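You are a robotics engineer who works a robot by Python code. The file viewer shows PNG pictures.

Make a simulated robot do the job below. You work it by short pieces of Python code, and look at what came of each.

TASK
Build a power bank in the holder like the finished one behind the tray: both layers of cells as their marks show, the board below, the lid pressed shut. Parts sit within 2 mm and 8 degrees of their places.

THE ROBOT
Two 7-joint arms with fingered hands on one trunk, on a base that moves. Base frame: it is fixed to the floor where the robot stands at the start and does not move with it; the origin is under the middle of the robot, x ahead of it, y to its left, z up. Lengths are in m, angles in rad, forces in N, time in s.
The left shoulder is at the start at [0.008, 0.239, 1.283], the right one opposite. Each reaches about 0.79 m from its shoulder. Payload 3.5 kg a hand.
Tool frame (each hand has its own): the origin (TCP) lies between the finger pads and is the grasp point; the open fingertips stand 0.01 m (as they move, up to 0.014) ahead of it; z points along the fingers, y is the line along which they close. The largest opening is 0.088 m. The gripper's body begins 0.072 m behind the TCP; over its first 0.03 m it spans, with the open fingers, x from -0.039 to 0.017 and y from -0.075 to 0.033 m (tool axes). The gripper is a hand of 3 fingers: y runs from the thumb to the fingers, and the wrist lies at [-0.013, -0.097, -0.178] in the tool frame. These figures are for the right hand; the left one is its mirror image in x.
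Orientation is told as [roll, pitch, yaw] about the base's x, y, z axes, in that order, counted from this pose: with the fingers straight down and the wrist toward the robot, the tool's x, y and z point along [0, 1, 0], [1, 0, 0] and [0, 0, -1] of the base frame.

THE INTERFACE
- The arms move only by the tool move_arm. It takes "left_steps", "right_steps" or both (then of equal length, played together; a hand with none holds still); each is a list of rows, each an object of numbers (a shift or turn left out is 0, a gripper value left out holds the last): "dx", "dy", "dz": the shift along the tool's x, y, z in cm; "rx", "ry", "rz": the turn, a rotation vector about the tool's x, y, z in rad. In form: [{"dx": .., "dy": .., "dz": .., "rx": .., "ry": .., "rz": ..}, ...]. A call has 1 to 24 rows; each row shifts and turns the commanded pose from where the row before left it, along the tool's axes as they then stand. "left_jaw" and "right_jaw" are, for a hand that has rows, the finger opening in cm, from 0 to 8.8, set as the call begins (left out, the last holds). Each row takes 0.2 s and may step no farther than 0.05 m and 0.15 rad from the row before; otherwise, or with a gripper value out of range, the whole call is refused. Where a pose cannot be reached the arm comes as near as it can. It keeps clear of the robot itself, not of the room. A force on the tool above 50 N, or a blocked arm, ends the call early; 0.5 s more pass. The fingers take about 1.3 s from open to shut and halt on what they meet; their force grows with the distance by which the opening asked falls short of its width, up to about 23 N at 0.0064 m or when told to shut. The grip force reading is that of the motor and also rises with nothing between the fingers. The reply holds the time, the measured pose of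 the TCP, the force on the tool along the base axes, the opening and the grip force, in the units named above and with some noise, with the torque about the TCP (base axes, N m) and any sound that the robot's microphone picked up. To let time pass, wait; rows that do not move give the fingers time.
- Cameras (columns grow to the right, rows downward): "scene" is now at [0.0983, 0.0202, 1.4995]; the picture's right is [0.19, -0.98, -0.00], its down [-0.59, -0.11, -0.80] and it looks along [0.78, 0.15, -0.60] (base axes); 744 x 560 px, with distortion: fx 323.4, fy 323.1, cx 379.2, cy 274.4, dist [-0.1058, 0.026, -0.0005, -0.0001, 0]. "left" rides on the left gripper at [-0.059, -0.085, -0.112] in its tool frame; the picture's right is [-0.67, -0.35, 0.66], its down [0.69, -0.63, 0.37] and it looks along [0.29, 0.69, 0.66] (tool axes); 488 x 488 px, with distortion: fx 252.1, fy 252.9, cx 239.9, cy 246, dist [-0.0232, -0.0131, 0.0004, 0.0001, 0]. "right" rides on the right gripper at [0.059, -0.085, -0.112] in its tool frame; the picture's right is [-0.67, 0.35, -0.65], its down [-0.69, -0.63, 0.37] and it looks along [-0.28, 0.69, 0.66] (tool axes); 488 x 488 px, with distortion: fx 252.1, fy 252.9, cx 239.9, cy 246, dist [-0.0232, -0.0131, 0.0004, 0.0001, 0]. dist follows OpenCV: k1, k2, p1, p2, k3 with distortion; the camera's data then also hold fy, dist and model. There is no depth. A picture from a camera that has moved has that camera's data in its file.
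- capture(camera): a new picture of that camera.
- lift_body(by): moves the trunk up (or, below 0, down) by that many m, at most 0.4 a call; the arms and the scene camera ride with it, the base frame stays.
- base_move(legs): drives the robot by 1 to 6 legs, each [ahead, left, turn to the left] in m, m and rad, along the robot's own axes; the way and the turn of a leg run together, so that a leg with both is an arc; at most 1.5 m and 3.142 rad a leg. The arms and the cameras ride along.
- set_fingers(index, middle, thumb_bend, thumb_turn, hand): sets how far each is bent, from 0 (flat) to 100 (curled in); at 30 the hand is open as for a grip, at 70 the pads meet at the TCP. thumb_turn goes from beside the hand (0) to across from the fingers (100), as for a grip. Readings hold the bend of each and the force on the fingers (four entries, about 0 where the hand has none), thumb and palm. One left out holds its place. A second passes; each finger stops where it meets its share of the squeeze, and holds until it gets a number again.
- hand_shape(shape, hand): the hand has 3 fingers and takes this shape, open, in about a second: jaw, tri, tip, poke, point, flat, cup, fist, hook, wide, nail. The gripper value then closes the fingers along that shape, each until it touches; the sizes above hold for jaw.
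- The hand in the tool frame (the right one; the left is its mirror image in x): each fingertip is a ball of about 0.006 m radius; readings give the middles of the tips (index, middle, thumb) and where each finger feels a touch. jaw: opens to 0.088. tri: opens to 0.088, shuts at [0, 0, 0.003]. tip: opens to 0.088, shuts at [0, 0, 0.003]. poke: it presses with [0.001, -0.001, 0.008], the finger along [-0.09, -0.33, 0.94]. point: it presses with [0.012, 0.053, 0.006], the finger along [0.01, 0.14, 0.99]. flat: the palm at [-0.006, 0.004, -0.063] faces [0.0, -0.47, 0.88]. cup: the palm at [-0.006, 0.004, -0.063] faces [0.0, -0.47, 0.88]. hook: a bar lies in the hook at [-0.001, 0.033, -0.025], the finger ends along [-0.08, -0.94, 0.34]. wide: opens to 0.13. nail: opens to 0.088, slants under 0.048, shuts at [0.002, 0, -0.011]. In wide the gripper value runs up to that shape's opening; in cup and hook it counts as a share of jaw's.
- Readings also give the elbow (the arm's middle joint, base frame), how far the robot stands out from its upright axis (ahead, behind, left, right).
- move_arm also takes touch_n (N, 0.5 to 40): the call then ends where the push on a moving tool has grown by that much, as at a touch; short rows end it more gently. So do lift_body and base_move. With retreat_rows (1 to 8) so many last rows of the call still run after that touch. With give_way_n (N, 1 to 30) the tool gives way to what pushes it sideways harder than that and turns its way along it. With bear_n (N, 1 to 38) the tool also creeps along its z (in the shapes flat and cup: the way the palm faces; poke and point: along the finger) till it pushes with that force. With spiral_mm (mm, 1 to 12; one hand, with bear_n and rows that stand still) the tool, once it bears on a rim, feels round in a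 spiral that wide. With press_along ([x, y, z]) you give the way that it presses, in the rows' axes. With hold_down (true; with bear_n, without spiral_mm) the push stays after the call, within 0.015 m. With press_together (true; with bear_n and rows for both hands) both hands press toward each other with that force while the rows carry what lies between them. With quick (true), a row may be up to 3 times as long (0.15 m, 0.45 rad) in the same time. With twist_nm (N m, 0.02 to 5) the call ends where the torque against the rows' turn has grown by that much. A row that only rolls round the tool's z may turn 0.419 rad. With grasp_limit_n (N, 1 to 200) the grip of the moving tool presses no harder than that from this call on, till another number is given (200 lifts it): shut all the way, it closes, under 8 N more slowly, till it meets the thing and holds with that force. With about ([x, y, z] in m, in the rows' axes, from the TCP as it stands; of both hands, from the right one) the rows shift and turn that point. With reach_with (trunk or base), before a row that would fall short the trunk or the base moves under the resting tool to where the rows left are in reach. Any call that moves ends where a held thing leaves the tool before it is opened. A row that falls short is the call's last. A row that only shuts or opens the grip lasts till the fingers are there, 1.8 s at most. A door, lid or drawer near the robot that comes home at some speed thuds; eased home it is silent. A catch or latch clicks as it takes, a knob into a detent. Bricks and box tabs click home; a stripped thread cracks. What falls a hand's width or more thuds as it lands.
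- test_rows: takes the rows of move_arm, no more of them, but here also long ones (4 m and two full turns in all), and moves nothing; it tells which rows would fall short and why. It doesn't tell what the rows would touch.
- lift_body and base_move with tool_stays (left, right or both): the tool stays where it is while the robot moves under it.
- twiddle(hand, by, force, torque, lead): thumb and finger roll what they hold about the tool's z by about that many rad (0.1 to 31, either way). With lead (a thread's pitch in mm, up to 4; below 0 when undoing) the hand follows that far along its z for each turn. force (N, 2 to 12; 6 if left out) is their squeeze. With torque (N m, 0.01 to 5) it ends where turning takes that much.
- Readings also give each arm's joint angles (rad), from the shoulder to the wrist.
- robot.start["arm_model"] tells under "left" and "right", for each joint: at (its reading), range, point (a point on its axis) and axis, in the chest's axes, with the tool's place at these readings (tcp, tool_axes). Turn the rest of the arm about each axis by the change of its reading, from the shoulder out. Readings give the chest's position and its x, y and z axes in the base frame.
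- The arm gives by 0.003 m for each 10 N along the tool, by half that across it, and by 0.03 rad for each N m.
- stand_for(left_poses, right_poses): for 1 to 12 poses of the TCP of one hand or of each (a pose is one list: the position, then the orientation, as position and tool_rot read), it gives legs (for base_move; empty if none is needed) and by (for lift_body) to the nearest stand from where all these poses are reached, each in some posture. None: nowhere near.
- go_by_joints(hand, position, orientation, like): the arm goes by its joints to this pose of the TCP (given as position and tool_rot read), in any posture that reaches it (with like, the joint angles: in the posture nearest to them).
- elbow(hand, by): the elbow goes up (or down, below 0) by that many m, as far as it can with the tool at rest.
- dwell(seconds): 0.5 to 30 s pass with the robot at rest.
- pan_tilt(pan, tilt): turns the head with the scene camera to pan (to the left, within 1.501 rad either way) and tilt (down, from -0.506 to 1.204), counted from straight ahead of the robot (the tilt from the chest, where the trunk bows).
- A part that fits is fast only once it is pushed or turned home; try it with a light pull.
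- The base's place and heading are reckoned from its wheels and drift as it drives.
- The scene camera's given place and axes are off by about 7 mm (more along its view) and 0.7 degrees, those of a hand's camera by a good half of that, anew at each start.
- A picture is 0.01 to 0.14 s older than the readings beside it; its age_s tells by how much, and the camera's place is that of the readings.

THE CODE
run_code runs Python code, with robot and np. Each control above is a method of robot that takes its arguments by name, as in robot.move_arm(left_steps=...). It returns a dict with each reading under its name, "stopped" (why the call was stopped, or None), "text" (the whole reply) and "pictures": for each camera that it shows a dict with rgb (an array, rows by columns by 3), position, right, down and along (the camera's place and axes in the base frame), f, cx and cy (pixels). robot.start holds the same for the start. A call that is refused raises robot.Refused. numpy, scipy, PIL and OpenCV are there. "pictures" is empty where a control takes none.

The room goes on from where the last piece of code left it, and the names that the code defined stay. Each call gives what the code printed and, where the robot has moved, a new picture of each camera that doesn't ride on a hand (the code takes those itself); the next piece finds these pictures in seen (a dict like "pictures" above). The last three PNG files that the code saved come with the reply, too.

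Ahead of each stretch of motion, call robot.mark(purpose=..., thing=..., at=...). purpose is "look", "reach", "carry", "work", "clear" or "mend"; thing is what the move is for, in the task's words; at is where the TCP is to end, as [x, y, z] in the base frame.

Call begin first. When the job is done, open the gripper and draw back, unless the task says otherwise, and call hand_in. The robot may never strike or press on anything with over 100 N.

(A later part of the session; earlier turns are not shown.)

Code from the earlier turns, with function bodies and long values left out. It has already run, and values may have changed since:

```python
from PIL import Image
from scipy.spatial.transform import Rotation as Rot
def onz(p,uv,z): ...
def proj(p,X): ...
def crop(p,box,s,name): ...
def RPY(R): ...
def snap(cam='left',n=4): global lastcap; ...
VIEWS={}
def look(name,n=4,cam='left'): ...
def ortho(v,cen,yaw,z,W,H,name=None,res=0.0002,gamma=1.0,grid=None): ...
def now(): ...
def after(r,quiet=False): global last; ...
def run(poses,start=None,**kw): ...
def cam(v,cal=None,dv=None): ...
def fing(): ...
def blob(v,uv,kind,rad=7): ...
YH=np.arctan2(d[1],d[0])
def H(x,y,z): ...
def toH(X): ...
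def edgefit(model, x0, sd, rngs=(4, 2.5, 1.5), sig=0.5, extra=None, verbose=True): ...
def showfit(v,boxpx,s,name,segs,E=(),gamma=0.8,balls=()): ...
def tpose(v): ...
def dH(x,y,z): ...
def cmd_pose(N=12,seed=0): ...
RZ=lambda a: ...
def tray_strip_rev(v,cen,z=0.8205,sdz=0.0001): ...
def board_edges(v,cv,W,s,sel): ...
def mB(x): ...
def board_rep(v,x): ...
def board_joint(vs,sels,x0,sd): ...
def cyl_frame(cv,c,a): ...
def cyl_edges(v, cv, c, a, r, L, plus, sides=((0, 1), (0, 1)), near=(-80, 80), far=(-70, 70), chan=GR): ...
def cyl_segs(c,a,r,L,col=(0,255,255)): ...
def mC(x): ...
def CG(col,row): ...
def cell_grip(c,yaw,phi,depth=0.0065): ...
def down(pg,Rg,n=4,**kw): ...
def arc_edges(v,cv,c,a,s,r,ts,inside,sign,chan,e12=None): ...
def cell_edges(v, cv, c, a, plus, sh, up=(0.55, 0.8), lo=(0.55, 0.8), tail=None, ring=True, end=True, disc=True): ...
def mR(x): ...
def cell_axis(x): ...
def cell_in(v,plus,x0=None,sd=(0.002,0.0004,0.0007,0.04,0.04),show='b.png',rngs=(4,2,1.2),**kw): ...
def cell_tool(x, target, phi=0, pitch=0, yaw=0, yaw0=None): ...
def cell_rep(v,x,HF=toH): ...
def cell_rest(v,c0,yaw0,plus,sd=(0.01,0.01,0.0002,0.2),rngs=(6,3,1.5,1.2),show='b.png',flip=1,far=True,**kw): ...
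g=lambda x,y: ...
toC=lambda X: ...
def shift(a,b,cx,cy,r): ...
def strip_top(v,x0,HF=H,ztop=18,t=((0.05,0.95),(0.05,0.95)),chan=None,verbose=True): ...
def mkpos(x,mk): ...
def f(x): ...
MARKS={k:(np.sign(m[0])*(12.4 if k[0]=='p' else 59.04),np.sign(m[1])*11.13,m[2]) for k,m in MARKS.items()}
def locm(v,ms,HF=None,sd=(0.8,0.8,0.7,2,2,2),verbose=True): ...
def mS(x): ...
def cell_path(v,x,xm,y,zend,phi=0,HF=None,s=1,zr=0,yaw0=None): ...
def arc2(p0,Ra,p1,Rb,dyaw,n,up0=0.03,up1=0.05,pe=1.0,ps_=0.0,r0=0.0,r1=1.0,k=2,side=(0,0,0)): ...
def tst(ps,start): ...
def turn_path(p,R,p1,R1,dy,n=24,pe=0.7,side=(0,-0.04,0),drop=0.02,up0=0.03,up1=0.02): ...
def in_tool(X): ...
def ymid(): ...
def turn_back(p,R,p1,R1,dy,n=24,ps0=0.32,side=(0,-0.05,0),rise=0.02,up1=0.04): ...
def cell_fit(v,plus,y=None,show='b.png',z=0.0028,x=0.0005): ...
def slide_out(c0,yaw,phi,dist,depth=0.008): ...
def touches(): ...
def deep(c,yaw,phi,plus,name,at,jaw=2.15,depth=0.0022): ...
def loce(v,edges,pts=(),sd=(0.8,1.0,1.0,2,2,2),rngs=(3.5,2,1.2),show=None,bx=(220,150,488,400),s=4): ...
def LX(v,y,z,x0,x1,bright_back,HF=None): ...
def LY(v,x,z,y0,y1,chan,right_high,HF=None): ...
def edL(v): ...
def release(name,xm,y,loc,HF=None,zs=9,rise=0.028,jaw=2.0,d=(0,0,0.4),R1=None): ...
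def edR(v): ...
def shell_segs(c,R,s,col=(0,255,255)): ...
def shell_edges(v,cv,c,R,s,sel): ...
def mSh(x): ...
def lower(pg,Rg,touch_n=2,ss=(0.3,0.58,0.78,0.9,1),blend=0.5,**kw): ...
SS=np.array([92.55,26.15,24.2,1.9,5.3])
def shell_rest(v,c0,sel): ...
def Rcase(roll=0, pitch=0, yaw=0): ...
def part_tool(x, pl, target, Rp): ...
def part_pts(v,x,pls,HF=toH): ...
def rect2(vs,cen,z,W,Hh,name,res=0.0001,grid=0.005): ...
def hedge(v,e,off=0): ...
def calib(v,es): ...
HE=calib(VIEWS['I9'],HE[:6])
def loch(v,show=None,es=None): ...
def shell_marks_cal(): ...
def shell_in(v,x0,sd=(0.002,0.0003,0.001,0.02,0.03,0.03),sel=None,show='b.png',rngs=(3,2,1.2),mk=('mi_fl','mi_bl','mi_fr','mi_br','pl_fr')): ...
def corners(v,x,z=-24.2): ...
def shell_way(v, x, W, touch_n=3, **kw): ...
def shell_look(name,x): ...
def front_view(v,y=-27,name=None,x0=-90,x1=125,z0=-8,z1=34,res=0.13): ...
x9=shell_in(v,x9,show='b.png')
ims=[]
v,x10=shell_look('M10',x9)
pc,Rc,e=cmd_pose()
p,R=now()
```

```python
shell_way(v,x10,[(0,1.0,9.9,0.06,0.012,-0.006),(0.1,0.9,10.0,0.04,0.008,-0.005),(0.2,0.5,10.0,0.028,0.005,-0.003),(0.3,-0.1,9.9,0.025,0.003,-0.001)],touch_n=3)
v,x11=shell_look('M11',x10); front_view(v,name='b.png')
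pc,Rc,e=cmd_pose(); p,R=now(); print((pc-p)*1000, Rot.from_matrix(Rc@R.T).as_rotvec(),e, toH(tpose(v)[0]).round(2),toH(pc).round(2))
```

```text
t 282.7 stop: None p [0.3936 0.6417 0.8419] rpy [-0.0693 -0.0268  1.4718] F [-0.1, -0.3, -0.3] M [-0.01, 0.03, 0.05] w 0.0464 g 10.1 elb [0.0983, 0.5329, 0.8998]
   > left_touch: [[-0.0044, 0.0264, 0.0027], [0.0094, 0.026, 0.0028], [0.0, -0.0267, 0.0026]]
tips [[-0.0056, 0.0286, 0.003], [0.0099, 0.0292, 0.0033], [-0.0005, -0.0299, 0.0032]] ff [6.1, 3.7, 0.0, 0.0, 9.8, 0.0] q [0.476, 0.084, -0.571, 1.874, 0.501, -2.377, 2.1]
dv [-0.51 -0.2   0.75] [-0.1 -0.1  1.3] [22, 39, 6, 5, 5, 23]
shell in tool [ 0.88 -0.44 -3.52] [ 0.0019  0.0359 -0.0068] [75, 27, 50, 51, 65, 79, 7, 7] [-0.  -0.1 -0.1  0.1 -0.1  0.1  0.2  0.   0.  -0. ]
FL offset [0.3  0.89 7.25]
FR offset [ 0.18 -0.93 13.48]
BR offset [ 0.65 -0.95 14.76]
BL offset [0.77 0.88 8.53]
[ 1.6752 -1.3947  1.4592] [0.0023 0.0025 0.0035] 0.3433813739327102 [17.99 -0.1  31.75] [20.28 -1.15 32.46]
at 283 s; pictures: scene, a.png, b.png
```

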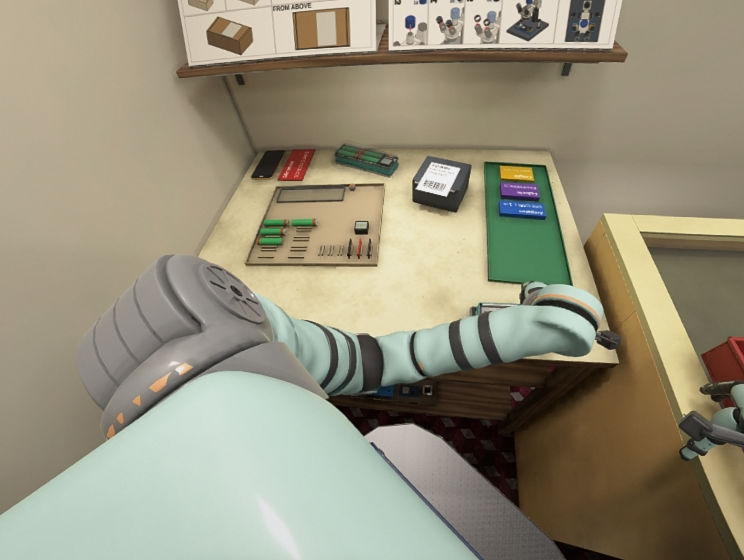

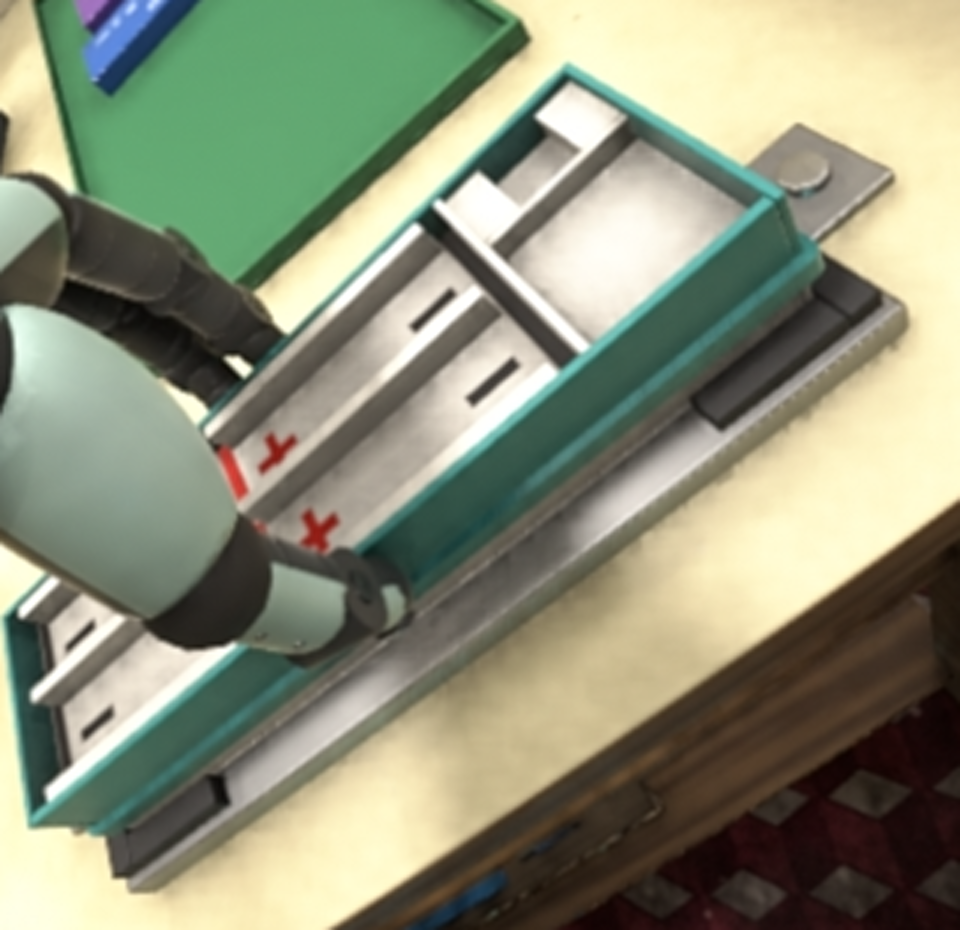

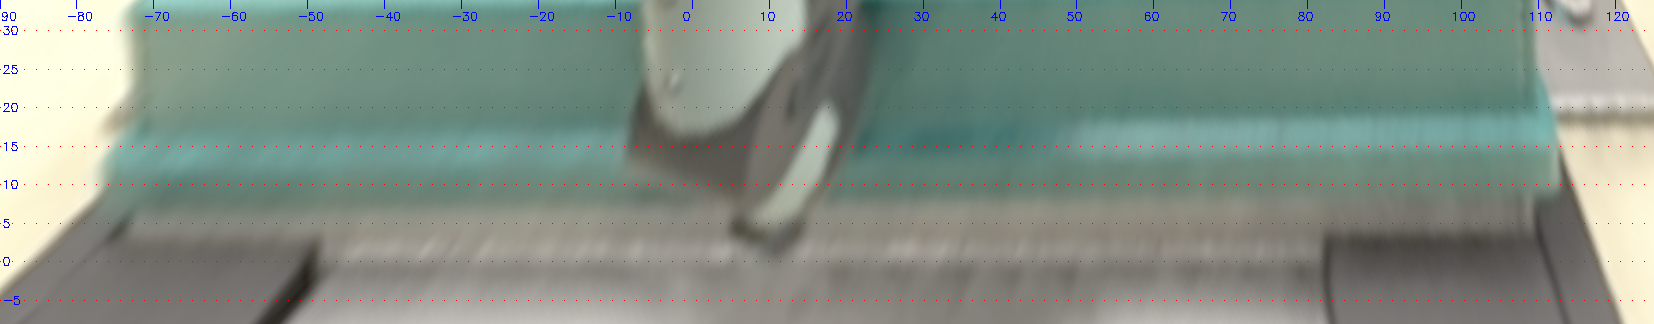

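```python
shell_way(v,x11,[(0.3,0.3,9.9,0.012,0.033,-0.004),(0.25,0.35,9.0,0.004,0.027,-0.003),(0.2,0.35,8.0,0.0,0.018,-0.003),(0.1,0.35,6.9,0,0.008,-0.003),(0.1,0.35,5.8,0,0.0,-0.003)],touch_n=5)
v,x12=shell_look('M12',x11); front_view(v,name='b.png')
pc,Rc,e=cmd_pose(); p,R=now(); print((pc-p)*1000, Rot.from_matrix(Rc@R.T).as_rotvec(),e, toH(tpose(v)[0]).round(2),toH(pc).round(2))
```

```text
t 283.9 stop: None p [0.3944 0.6434 0.838 ] rpy [-0.0372 -0.0033  1.4842] F [0.2, -0.1, 2.6] M [-0.02, 0.06, 0.02] w 0.0464 g 10.1 elb [0.1053, 0.527, 0.9]
   > left_touch: [[-0.0044, 0.0257, 0.0033], [0.0092, 0.0254, 0.0035], [0.001, -0.0261, 0.003]]
tips [[-0.0056, 0.0286, 0.003], [0.0099, 0.0301, 0.0023], [0.001, -0.0308, 0.0018]] ff [5.9, 3.9, 0.0, 0.0, 10.0, 0.0] q [0.485, 0.056, -0.545, 1.833, 0.511, -2.402, 2.091]
dv [-0.46 -0.97  0.57] [-0.1 -0.2  0.4] [21, 41, 6, 5, 5, 24]
shell in tool [ 1.09 -0.48 -4.01] [0.0014 0.0391 0.0001] [76, 27, 51, 51, 65, 77, 6, 7] [-0.  -0.   0.   0.  -0.   0.1  0.1  0.  -0.  -0.2]
FL offset [0.1  0.84 7.5 ]
FR offset [0.1  0.03 7.19]
BR offset [0.32 0.03 7.28]
BL offset [0.33 0.84 7.59]
[ 1.7282 -1.9733 -0.1642] [-0.0005  0.0014 -0.0025] 0.38327087521274184 [18.69  0.88 27.62] [21.03  0.02 26.89]
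at 284 s; pictures: scene, a.png, b.png
```

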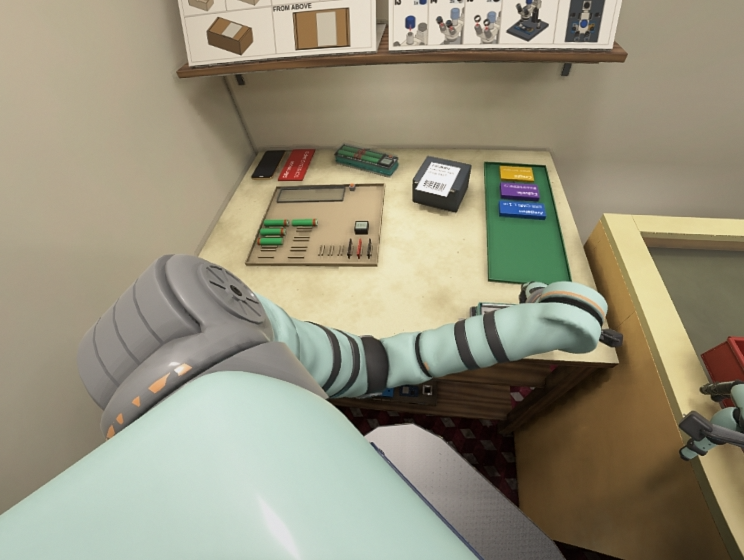

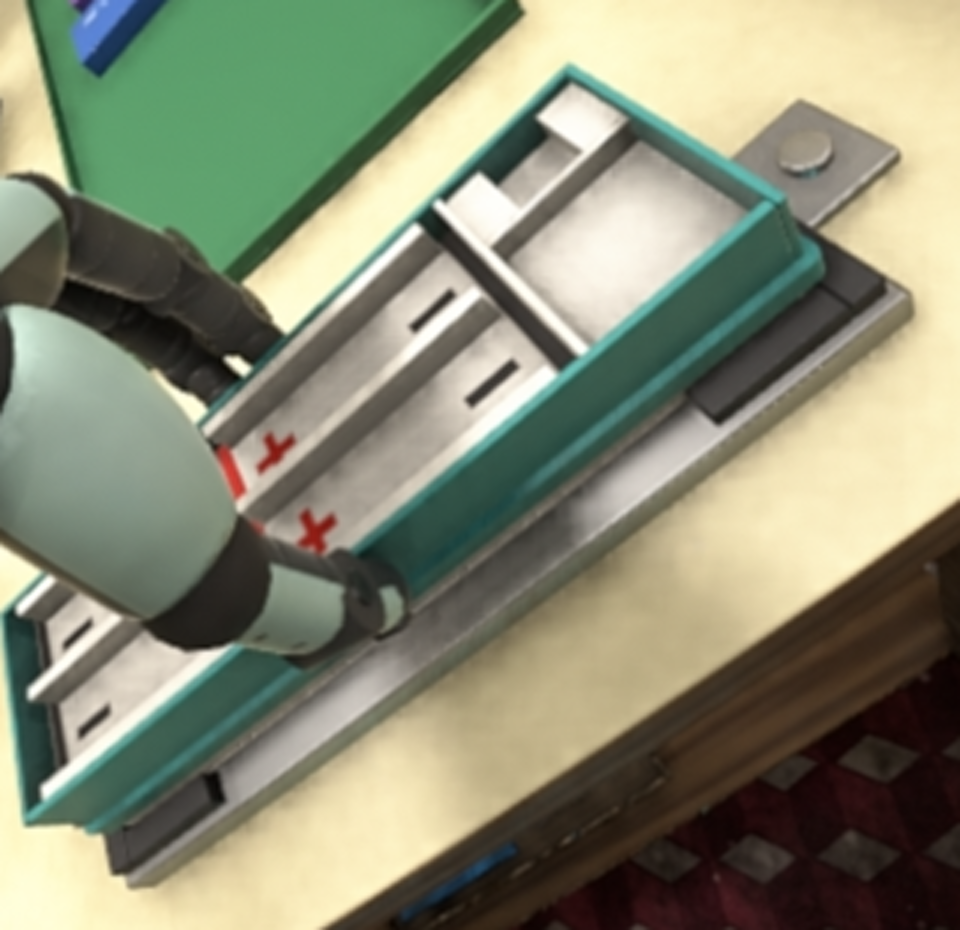

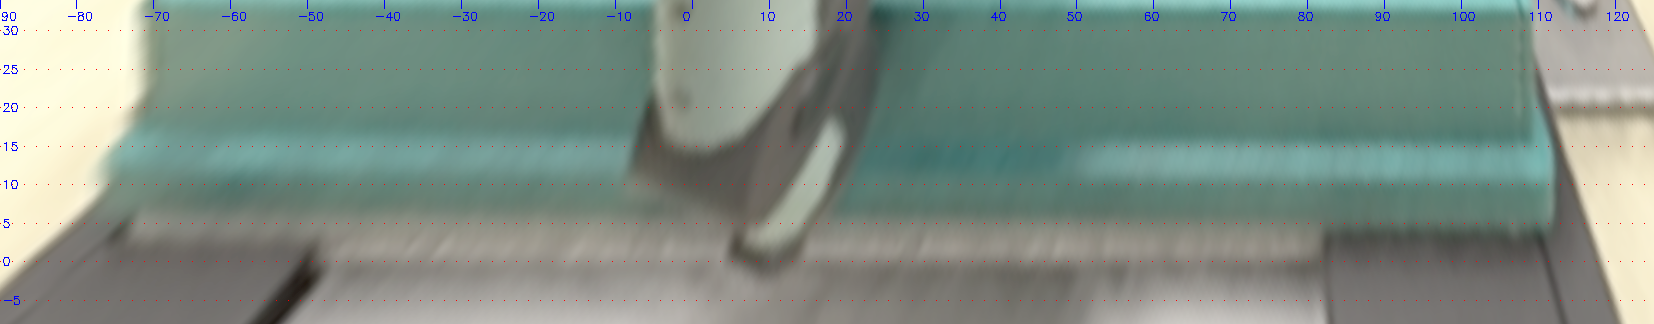

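```python
robot.mark(purpose='work',thing='upper shell: press it home',at=[float(a) for a in H(18.5,0.8,26)])
after(robot.move_arm(left_steps=[dict(dx=0)]*5,left_jaw=0,grasp_limit_n=22,bear_n=14)); fing()
v,x13=shell_look('M13',x12); front_view(v,name='b.png'); print(toH(tpose(v)[0]).round(2))
```

```text
t 285.1 stop: None p [0.3943 0.6437 0.8355] rpy [-0.0381 -0.005   1.4842] F [-2.2, -0.6, 12.9] M [-0.05, 0.07, 0.03] w 0.0426 g 21.9 elb [0.1018, 0.5277, 0.9008]
   > left_mean force: [-1.34, -0.35, 9.14]
   > left_touch: [[-0.0039, 0.0261, 0.003], [0.0096, 0.026, 0.0031], [0.0014, -0.0254, 0.0019]]
   > heard: snap
tips [[-0.0043, 0.0273, 0.0026], [0.009, 0.029, 0.0033], [0.001, -0.0308, 0.0018]] ff [13.9, 8.6, 0.0, 0.0, 23.2, 0.1] q [0.489, 0.059, -0.548, 1.822, 0.504, -2.386, 2.089]
dv [-0.16 -1.38  0.72] [-0.2  0.1  0.3] [22, 41, 6, 5, 5, 24]
shell in tool [ 1.45 -0.42 -5.2 ] [0.0048 0.0363 0.    ] [76, 28, 51, 52, 66, 78, 6, 8] [ 0.  -0.2 -0.1  0.1  0.  -0.   0.2 -0.  -0.1  0.3]
FL offset [-0.13  0.82  6.05]
FR offset [-0.14 -0.02  6.37]
BR offset [ 0.1  -0.02  6.38]
BL offset [0.1  0.82 6.05]
[18.79  0.84 25.27]
at 285 s; pictures: scene, a.png, b.png
```

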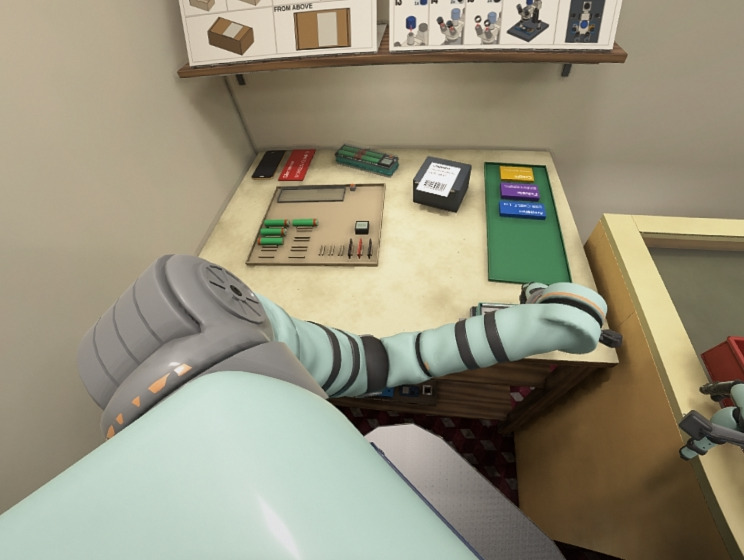

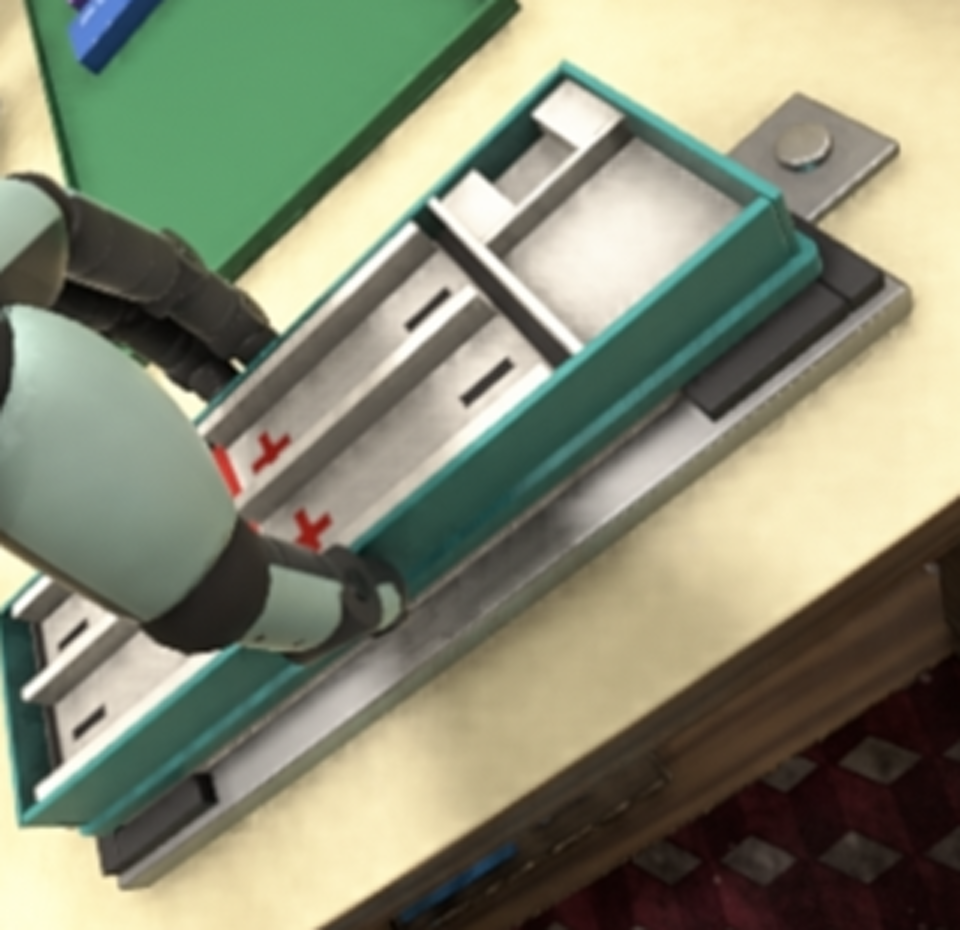

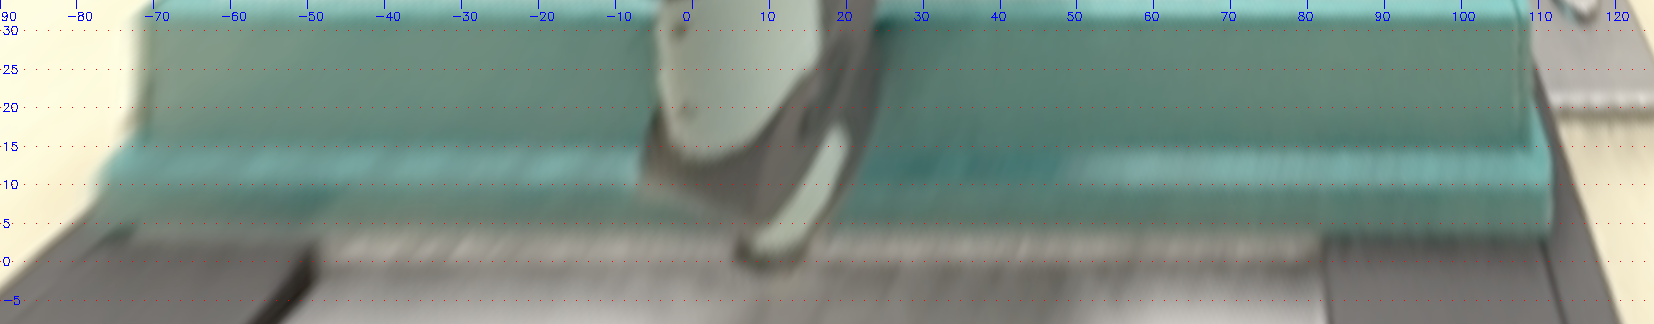

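```python
pc,Rc,e=cmd_pose(); p,R=now(); print(toH(p).round(2),toH(pc).round(2))
robot.mark(purpose='work',thing='upper shell: light pull to check that it holds',at=[float(a) for a in H(18.8,0.8,28)])
up=float(np.clip(28.2-toH(pc)[2],1,8)); print(up)
run([(p+dH(0,0,up*s),R) for s in (0.4,0.75,1,1,1)],(p,R))
v,x14=shell_look('M14',x13); front_view(v,name='b.png'); print(toH(tpose(v)[0]).round(2))
```

```text
[18.95  2.21 24.54] [21.43  0.63 20.42]
7.781790740969292
t 286.2 stop: None p [0.3933 0.6425 0.8379] rpy [-0.035  -0.0033  1.4845] F [-2.2, -1.0, -3.0] M [-0.05, 0.03, 0.05] w 0.0417 g 22.0 elb [0.1052, 0.523, 0.8986]
   > left_mean force: [-2.03, -0.94, -3.3]
   > left_touch: [[-0.0046, 0.0264, 0.0029], [0.0097, 0.0253, 0.0035], [0.0008, -0.0266, 0.0023]]
dv [0.66 0.3  0.27] [-0.  -0.4  0.5] [21, 41, 4, 5, 5, 24]
shell in tool [ 1.45 -0.82 -3.81] [-0.0019  0.0321 -0.0016] [76, 27, 51, 51, 66, 77, 6, 7] [ 0.  -0.2 -0.1  0.   0.1 -0.1  0.1  0.1 -0.2  0.6]
FL offset [-0.06  0.67  6.35]
FR offset [-0.06  0.25  6.96]
BR offset [0.06 0.25 7.23]
BL offset [0.06 0.67 6.62]
[18.71  1.16 27.24]
at 286 s; pictures: scene, a.png, b.png
```

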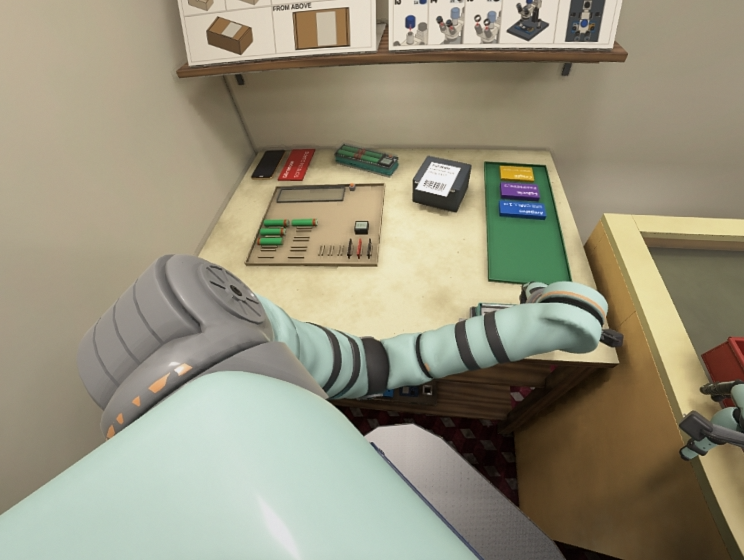

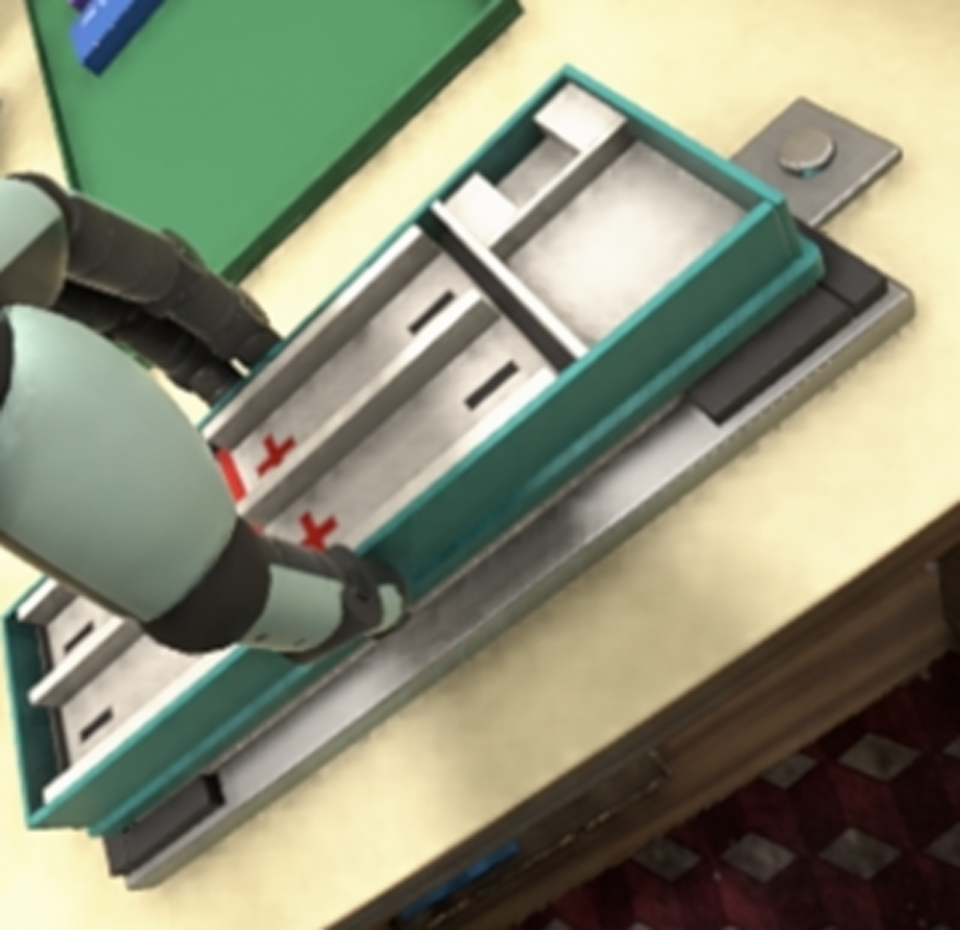

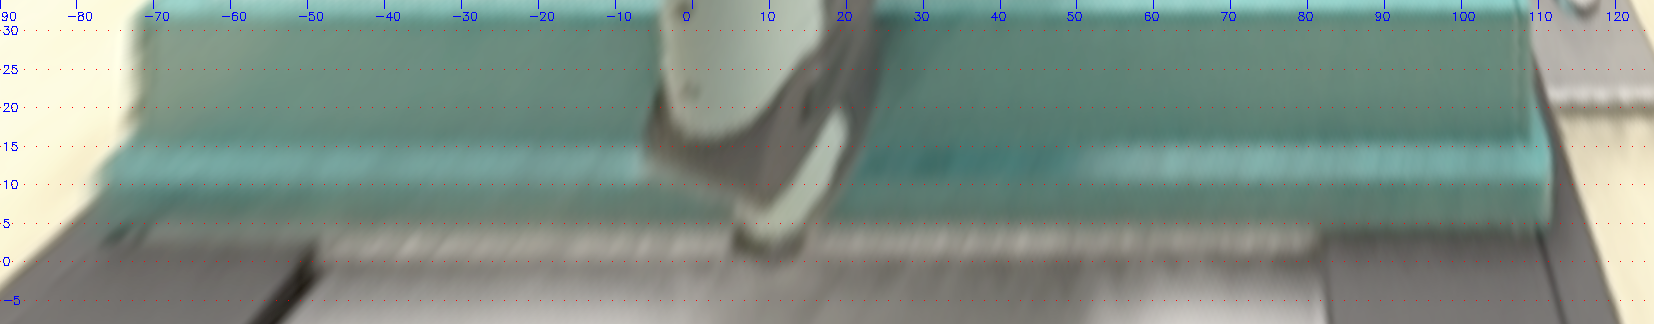

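```python
for k,w in VIEWS.items():
    if 'tp' in w: print(k,w['tp'].round(4),RPY(w['tR']).round(3))
```

```text
LA [0.0005 1.1046 0.9288] [ 0.001 -0.151  1.568]
L1 [0.2257 0.694  1.0394] [-0.001  0.001  0.821]
B1 [-0.0137  0.964   0.9125] [ 0.    -0.065  0.858]
B2 [-0.0156  0.8517  0.8829] [-0.002 -0.004  0.001]
B3 [-0.0294  0.8451  0.837 ] [ 0.005  0.004 -0.033]
B4 [-0.0294  0.8455  0.8371] [ 0.005  0.004 -0.033]
B5 [-0.0304  0.8442  0.8221] [-0.003  0.002 -0.035]
B6 [-0.0301  0.8442  0.8217] [-0.003  0.003 -0.034]
B7 [-0.0292  0.8445  0.8426] [-0.004  0.004 -0.034]
C1 [0.3047 0.6495 0.8832] [ 0.004 -0.001 -0.024]
C2 [0.3067 0.6486 0.8433] [-0.003 -0.039 -0.026]
C3 [0.3083 0.6495 0.8295] [-0.001 -0.038 -0.025]
C4 [0.3086 0.6493 0.8294] [-0.001 -0.038 -0.025]
C5 [0.3077 0.6489 0.859 ] [-0.003 -0.038 -0.027]
D1 [-0.0101  0.842   0.8339] [ 0.002 -0.004 -0.027]
D2 [-0.0053  0.8463  0.8216] [ 0.002 -0.002 -0.027]
D3 [0.3764 0.6448 0.848 ] [ 0.     0.002 -0.067]
D4 [0.3754 0.6428 0.8414] [-0.02  -0.034 -0.075]
D5 [0.3772 0.6426 0.84  ] [-0.021 -0.035 -0.076]
D6 [0.3761 0.6428 0.8403] [-0.021 -0.034 -0.085]
D7 [0.3757 0.6434 0.8391] [-0.014 -0.033 -0.103]
D8 [0.3759 0.6425 0.8396] [-0.013 -0.034 -0.103]
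D9 [0.3776 0.6435 0.8393] [-0.013 -0.034 -0.103]
D10 [0.3764 0.6412 0.8385] [-0.012 -0.033 -0.102]
D11 [0.3776 0.641  0.8396] [-0.014 -0.035 -0.085]
D12 [0.3761 0.6421 0.8381] [-0.015 -0.033 -0.077]
D13 [0.378  0.6424 0.8399] [-0.014 -0.034 -0.077]
D13b [0.378  0.6424 0.8399] [-0.014 -0.034 -0.077]
D14 [0.3756 0.6423 0.8384] [-0.014 -0.03  -0.078]
D15 [0.3769 0.6425 0.8363] [-0.015 -0.035 -0.077]
D16 [0.3765 0.6439 0.8363] [-0.015 -0.034 -0.077]
D17 [0.3772 0.6423 0.8377] [-0.016 -0.032 -0.078]
D18 [0.3768 0.6457 0.8365] [-0.018 -0.033 -0.077]
D19 [0.3781 0.6438 0.837 ] [ 0.017 -0.037 -0.078]
D20 [0.3776 0.6433 0.8358] [ 0.022 -0.035 -0.158]
D21 [0.3765 0.644  0.8361] [ 0.023 -0.035 -0.158]
D22 [0.3763 0.6443 0.8328] [-0.169 -0.001 -0.078]
D23 [0.3751 0.6445 0.8364] [-0.05  -0.001 -0.094]
D24 [0.3758 0.6428 0.8357] [ 0.029 -0.002 -0.094]
D25 [0.3758 0.6452 0.8361] [-0.033 -0.    -0.125]
D26 [0.3771 0.6438 0.8352] [ 0.055 -0.002 -0.135]
D27 [0.3765 0.6456 0.8343] [ 0.046  0.002 -0.072]
D28 [0.3758 0.6424 0.8381] [ 0.123  0.013 -0.089]
D29 [0.3765 0.6421 0.834 ] [ 0.122  0.014 -0.138]
D30 [0.3773 0.6407 0.8368] [ 0.067  0.008 -0.153]
D31 [0.378  0.6402 0.8346] [ 0.003  0.002 -0.183]
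D32 [0.3768 0.6419 0.8347] [ 0.002  0.002 -0.13 ]
D33 [0.3763 0.641  0.8351] [ 0.001  0.002 -0.082]
D34 [0.378  0.6432 0.8293] [-0.062  0.007 -0.08 ]
D35 [0.378  0.6424 0.8621] [-0.001 -0.003 -0.081]
F1 [0.0134 0.8427 0.834 ] [ 0.006 -0.002  3.111]
F2 [0.0159 0.8436 0.8227] [-0.002 -0.001  3.113]
F3 [0.0146 0.8434 0.8196] [-0.002 -0.002  3.112]
F4 [0.4466 0.6368 0.8436] [ 0.077  0.002 -0.043]
F5 [0.4479 0.6366 0.839 ] [ 0.09  -0.09  -0.124]
F6 [0.4472 0.6347 0.8402] [ 0.088 -0.09  -0.189]
F7 [0.448  0.6343 0.8426] [ 0.084 -0.089 -0.143]
F8 [0.448  0.6344 0.8426] [ 0.084 -0.089 -0.144]
F9 [0.4461 0.6357 0.8428] [ 0.104 -0.05   0.027]
F10 [0.4466 0.6354 0.8371] [ 0.114 -0.058 -0.008]
F11 [0.4475 0.6354 0.8303] [ 0.052 -0.029 -0.037]
F12 [0.4475 0.6353 0.8702] [ 0.001  0.    -0.082]
G0 [0.4475 0.6353 0.8702] [ 0.001  0.    -0.082]
G1 [0.4476 0.6351 0.8701] [ 0.002  0.    -0.082]
G2 [-0.0056  0.9139  0.8301] [0.001 0.005 1.536]
G3 [-0.0052  0.9119  0.8169] [-0.001 -0.002  1.547]
G4 [-0.0053  0.9121  0.8139] [-0.001 -0.005  1.545]
G5 [0.4607 0.64   0.8509] [-0.002  0.005  1.494]
G6 [0.4617 0.6351 0.8371] [ 0.002 -0.104  1.493]
G7 [0.4604 0.6356 0.8328] [ 0.003 -0.103  1.502]
G8 [0.4604 0.6358 0.8329] [ 0.003 -0.103  1.503]
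G9 [0.4587 0.6365 0.8259] [ 0.003 -0.103  1.503]
G10 [0.4558 0.6364 0.8653] [-0.002  0.004  1.493]
H1 [-0.0884  0.8386  0.8321] [-0.001 -0.096  1.533]
H2 [-0.0866  0.8397  0.8182] [-0.    -0.097  1.535]
H3 [-0.0881  0.8358  0.8167] [ 0.    -0.095  1.536]
H4 [-0.0872  0.835   0.8295] [-0.002 -0.096  1.536]
H5 [0.1423 0.7383 0.8793] [ 0.004 -0.042  1.515]
H6 [0.1423 0.7383 0.8793] [ 0.004 -0.042  1.515]
H7 [0.1337 0.7532 0.8272] [ 0.004 -0.003  1.366]
H8 [0.1318 0.7527 0.8097] [0.002 0.01  1.366]
H9 [0.1321 0.7527 0.8191] [0.001 0.009 1.366]
H10 [0.3412 0.6592 0.8453] [0.015 0.    1.504]
H11 [0.3426 0.658  0.8314] [0.017 0.001 1.51 ]
H12 [0.3412 0.6573 0.8304] [ 0.02  -0.     1.511]
H13 [0.3421 0.657  0.8589] [0.018 0.003 1.512]
I1 [-0.1651  0.8397  0.8325] [ 0.002  0.029 -1.606]
I2 [-0.1635  0.8401  0.817 ] [ 0.     0.027 -1.606]
I3 [-0.1645  0.8395  0.8169] [-0.004  0.035 -1.605]
I4 [-0.1633  0.8377  0.817 ] [-0.003  0.029 -1.606]
I5 [-0.1657  0.8388  0.8246] [-0.005  0.033 -1.605]
I6_0 [-0.1658  0.8387  0.8247] [-0.005  0.033 -1.605]
I7 [-0.1264  0.8384  0.8193] [ 0.003  0.03  -1.606]
I8 [-0.1274  0.8395  0.8269] [ 0.002  0.019 -1.605]
I9 [0.4095 0.6516 0.8456] [0.02  0.005 1.508]
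I10 [0.4103 0.6517 0.8313] [ 0.001 -0.001  1.497]
I11 [0.4114 0.6519 0.8568] [-0.    -0.     1.498]
J1 [-0.0866  0.9037  0.8344] [-0.002 -0.071  1.53 ]
J2 [-0.0321  0.8975  0.8208] [ 0.001 -0.071  1.542]
J3 [-0.0337  0.8978  0.8249] [ 0.001 -0.017  1.528]
J4 [0.3377 0.6366 0.8419] [ 0.011 -0.264  1.483]
J5 [0.3372 0.634  0.8348] [ 0.001 -0.271  1.503]
J6 [0.3381 0.6352 0.8615] [ 0.007 -0.125  1.487]
K1 [-0.0891  0.8705  0.8326] [-0.002 -0.004  1.532]
K2 [-0.0515  0.8695  0.8189] [0.002 0.006 1.54 ]
K3 [-0.0524  0.8666  0.8249] [-0.     0.003  1.574]
K4 [0.4128 0.6272 0.8512] [ 0.007 -0.263  1.488]
K5 [0.4119 0.6291 0.8354] [ 0.042 -0.27   1.483]
K6 [0.4105 0.6275 0.8696] [-0.004 -0.104  1.492]
M1 [-0.0948  0.9834  0.8403] [-0.006  0.002  1.532]
M2 [-0.0934  0.9837  0.8209] [0.003 0.002 1.534]
M3 [0.3938 0.643  0.8604] [ 0.002 -0.084  1.48 ]
M4 [0.3914 0.6418 0.8439] [ 0.026 -0.086  1.491]
M5 [0.3935 0.639  0.844 ] [ 0.017 -0.079  1.491]
M6 [0.3935 0.639  0.844 ] [ 0.017 -0.079  1.491]
M7 [0.393  0.6403 0.8445] [-0.012 -0.081  1.485]
M8 [0.3933 0.6405 0.8426] [-0.016 -0.079  1.473]
M9 [0.3939 0.6405 0.842 ] [-0.031 -0.061  1.465]
M9b [0.3933 0.6397 0.8426] [-0.029 -0.053  1.461]
M10 [0.3933 0.6419 0.8423] [-0.077 -0.08   1.469]
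M11 [0.3936 0.6417 0.8419] [-0.069 -0.027  1.472]
M12 [0.3944 0.6434 0.838 ] [-0.037 -0.003  1.484]
M13 [0.3943 0.6437 0.8355] [-0.038 -0.005  1.484]
M14 [0.3933 0.6425 0.8379] [-0.035 -0.003  1.485]
at 286 s; pictures: none, as the robot has not moved
```

```python
p,R=now()
robot.mark(purpose='clear',thing='upper shell',at=(p+[0,0,0.03]).round(4).tolist())
run([(p+dH(-1.2,0,-1.6),R)],(p,R))
p,R=now()
run([(p,R)]*2+[(p+[0,0,0.03*s],R) for s in(0.12,0.45,0.8,1)],(p,R),left_jaw=6.2)
v=look('N0',6); loch(v); crop(v,(150,130,470,440),3,'a.png')
ortho(v,H(17.2,0,0)[:2],YH,H(0,0,30.3)[2],0.2,0.07,'b.png',res=0.000125,gamma=0.8,grid=0.01)
```

```text
t 286.7 stop: None p [0.394  0.6428 0.8364] rpy [-0.0346 -0.0031  1.4828] F [-0.9, -0.1, -0.2] M [-0.04, -0.01, 0.05] w 0.0417 g 22.7 elb [0.102, 0.5286, 0.9013]
   > left_touch: [[-0.0032, 0.0256, 0.0029], [0.009, 0.0246, 0.0039], [0.0004, -0.0267, 0.0015]]
t 289.0 stop: None p [0.3933 0.6426 0.8665] rpy [-0.037  -0.0008  1.4814] F [0.4, -0.2, 0.3] M [0.03, -0.01, -0.03] w 0.0628 g 0.1 elb [0.121, 0.5126, 0.9028]
dv [-0.21  0.07  0.91] [-0.1 -0.2  1.6] [20, 35, 5, 4, 5, 22]
at 289 s; pictures: scene, a.png, b.png
```

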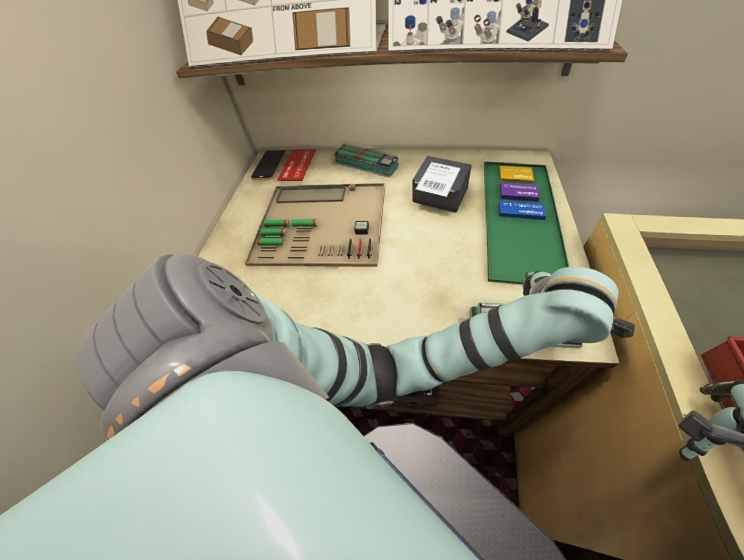

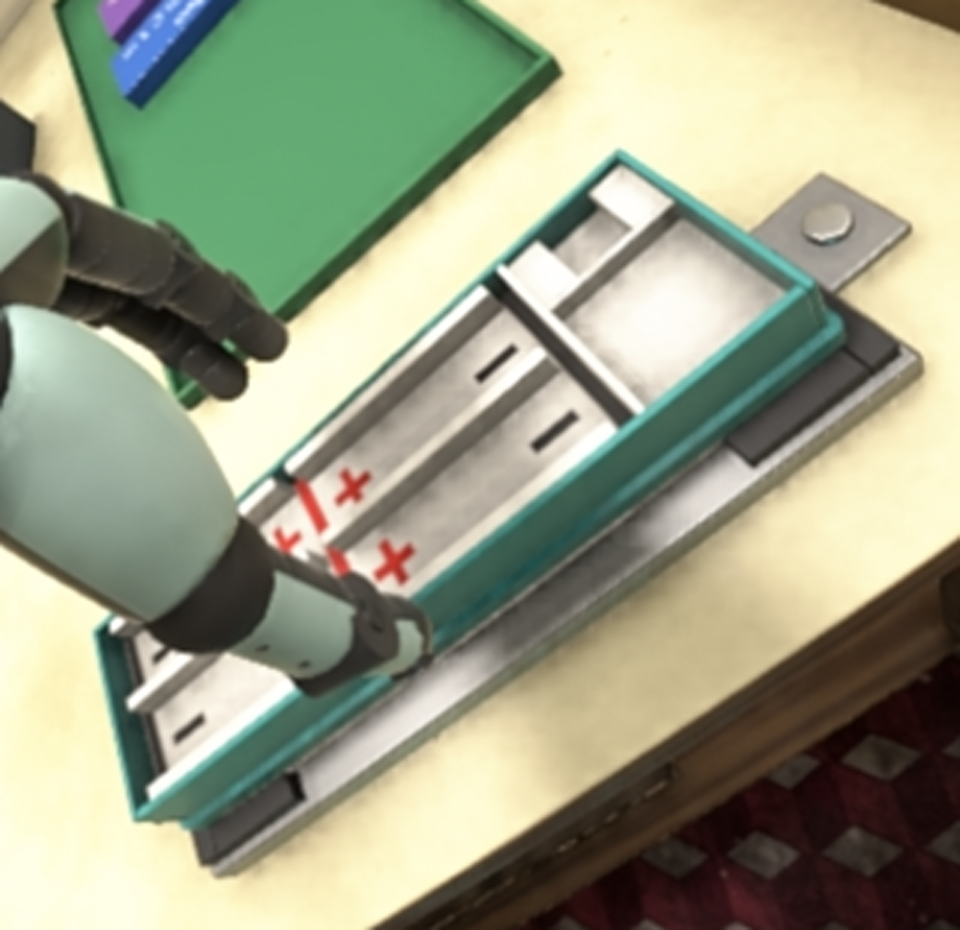

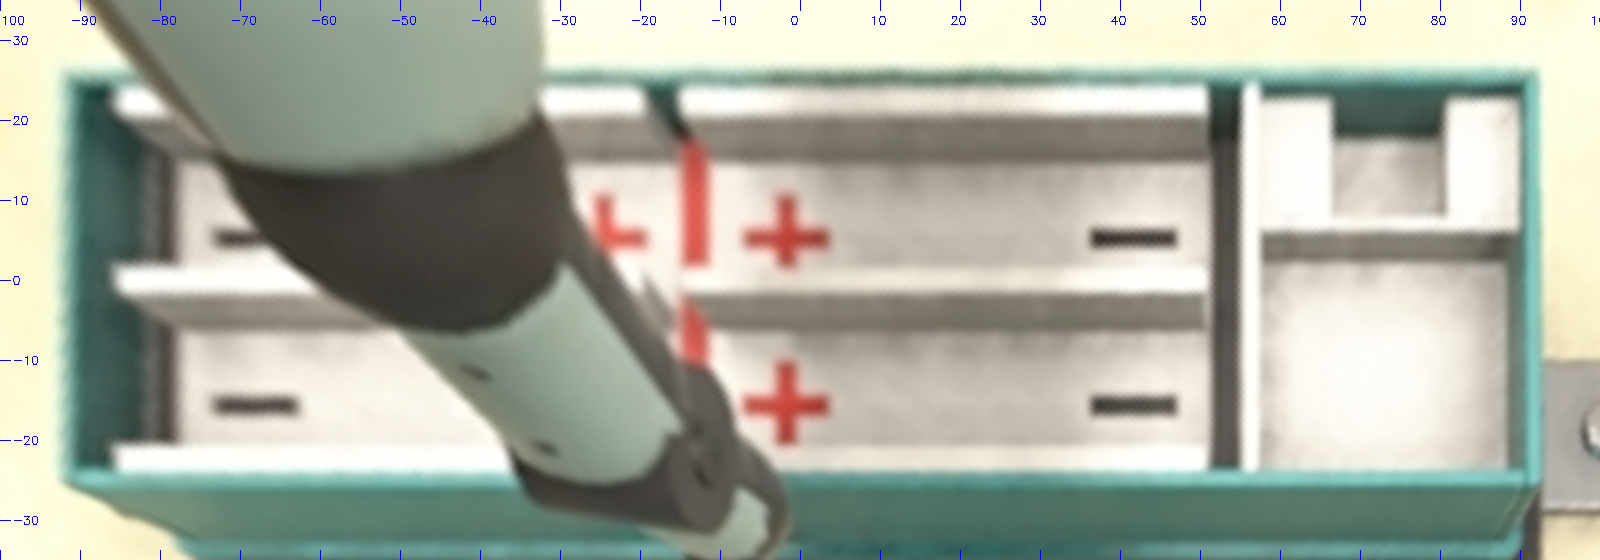

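```python
v=VIEWS['N0']; cv=cam(v)
selN=[('back',0.42,0.97),('left',0.05,0.95),('right',0.05,0.9),('front',0.55,0.97),('front',0.03,0.25),('vfl',0.1,0.9),('vfr',0.1,0.9)]
mN=lambda x:shell_edges(v,cv,H(17.4+x[0],x[1],30.4+x[2]),RZ(YH+x[3]),SS,selN)
x,E=edgefit(mN,[0,0.3,0,-0.002],[1,1,1,0.01],rngs=(3,2,1.2))
showfit(v,np.array((150,130,470,440)),3,'a.png',[(e[2],e[3]) for e in mN(x)],E)
RU=RZ(YH+x[3]); DU=9.4; OU=H(17.4+x[0],x[1],30.4+x[2])+RU@np.array([-17.4,0,-DU])*1e-3; YU=YH+x[3]
def U(x,y,z): return OU+RU@np.array([x,y,z])*0.001
def toU(X): return (np.array(X)-OU)@RU*1000
print(toH(OU),YU)
for mk in ['mi_fl','mi_fr','mi_br','pl_fr','pl_br']:
    X=U(MARKS[mk][0],MARKS[mk][1],0); u=blob(v,proj(cv,X)[0],MARKS[mk][2],0.0065*252/np.linalg.norm(X-cv['position'])+1.5)
    print(mk,toU(onz(cv,np.array(u),OU[2])).round(2))
```

```text
fit [-0.161   0.8348  0.0672 -0.007 ] sd [0.041  0.057  0.069  0.0008] rms 0.39 [95, 39, 45, 89, 31, 8, 4]
[-0.1605  0.9561 21.0672] -0.08889641254782868
mi_fl [-58.44 -12.34   0.  ]
mi_fr [ 58.09 -11.51   0.  ]
mi_br [57.94 10.73  0.  ]
pl_fr [ 12.03 -11.56   0.  ]
pl_br [11.89 10.84  0.  ]
at 289 s; pictures: a.png
```

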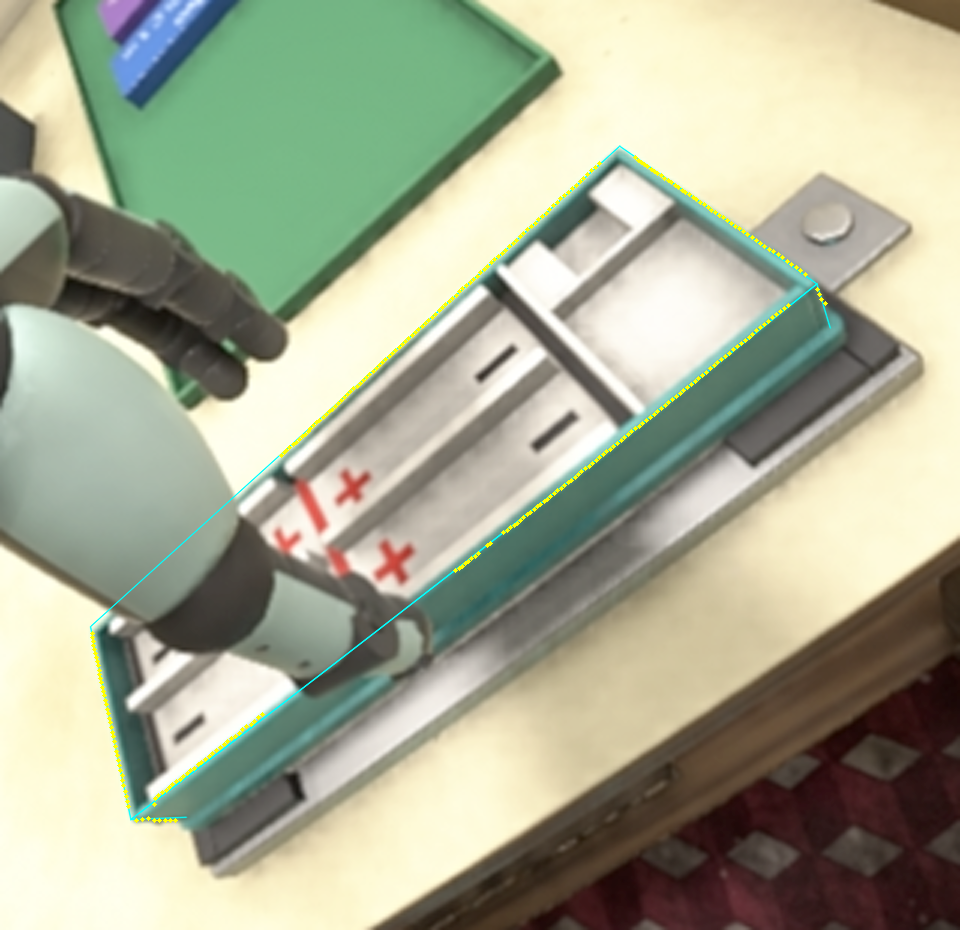

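```python
selN=[('back',0.42,0.97),('left',0.05,0.95),('right',0.05,0.9),('front',0.55,0.97),('vfl',0.1,0.9),('vfr',0.1,0.9)]
mks=['mi_fl','mi_fr','mi_br','pl_fr','pl_br']; ob={}
for mk in mks:
    X=U(MARKS[mk][0],MARKS[mk][1],0); ob[mk]=np.array(blob(v,proj(cv,X)[0],MARKS[mk][2],0.0065*252/np.linalg.norm(X-cv['position'])+1.5))
def exN(x):
    c=H(17.4+x[0],x[1],30.4+x[2]); R=RZ(YH+x[3]); out=[]
    for mk in mks:
        a,b,_=MARKS[mk]; a=np.sign(a)*(x[5] if mk[:2]=='mi' else x[6]); out.append((proj(cv,c+R@np.array([a-17.4,b,-x[4]])*1e-3)[0]-ob[mk])/0.05)
    return np.concatenate(out)
mN=lambda x:shell_edges(v,cv,H(17.4+x[0],x[1],30.4+x[2]),RZ(YH+x[3]),SS,selN)
x,E=edgefit(mN,[0,0.3,0,-0.002,9.4,58.6,12.3],[1,1,1,0.01,1,1,0.5],rngs=(3,2,1.2),extra=exN,sig=1.0); print((exN(x)*0.05).round(2))
showfit(v,np.array((150,130,470,440)),3,'a.png',[(e[2],e[3]) for e in mN(x)],E)
RU=RZ(YH+x[3]); DU=x[4]; OU=H(17.4+x[0],x[1],30.4+x[2])+RU@np.array([-17.4,0,-DU])*1e-3; YU=YH+x[3]; print(toH(OU),YU)
im=ortho(v,U(17.4,0,0)[:2],YU,U(0,0,DU)[2],0.2,0.07,'b.png',res=0.000125,gamma=0.8,grid=0.01)
```

```text
fit [-0.3001  0.3294  0.2935 -0.001   9.5903 58.237  12.11  ] sd [0.0662 0.0867 0.1232 0.0013 0.1381 0.0576 0.0752] rms 0.22 [96, 39, 45, 89, 8, 4]
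[-0.01 -0.42 -0.04 -0.23 -0.03 -0.24  0.05  0.11  0.13  0.23]
[-0.3001  0.3472 21.1032] -0.08294730084309217
at 289 s; pictures: a.png, b.png
```

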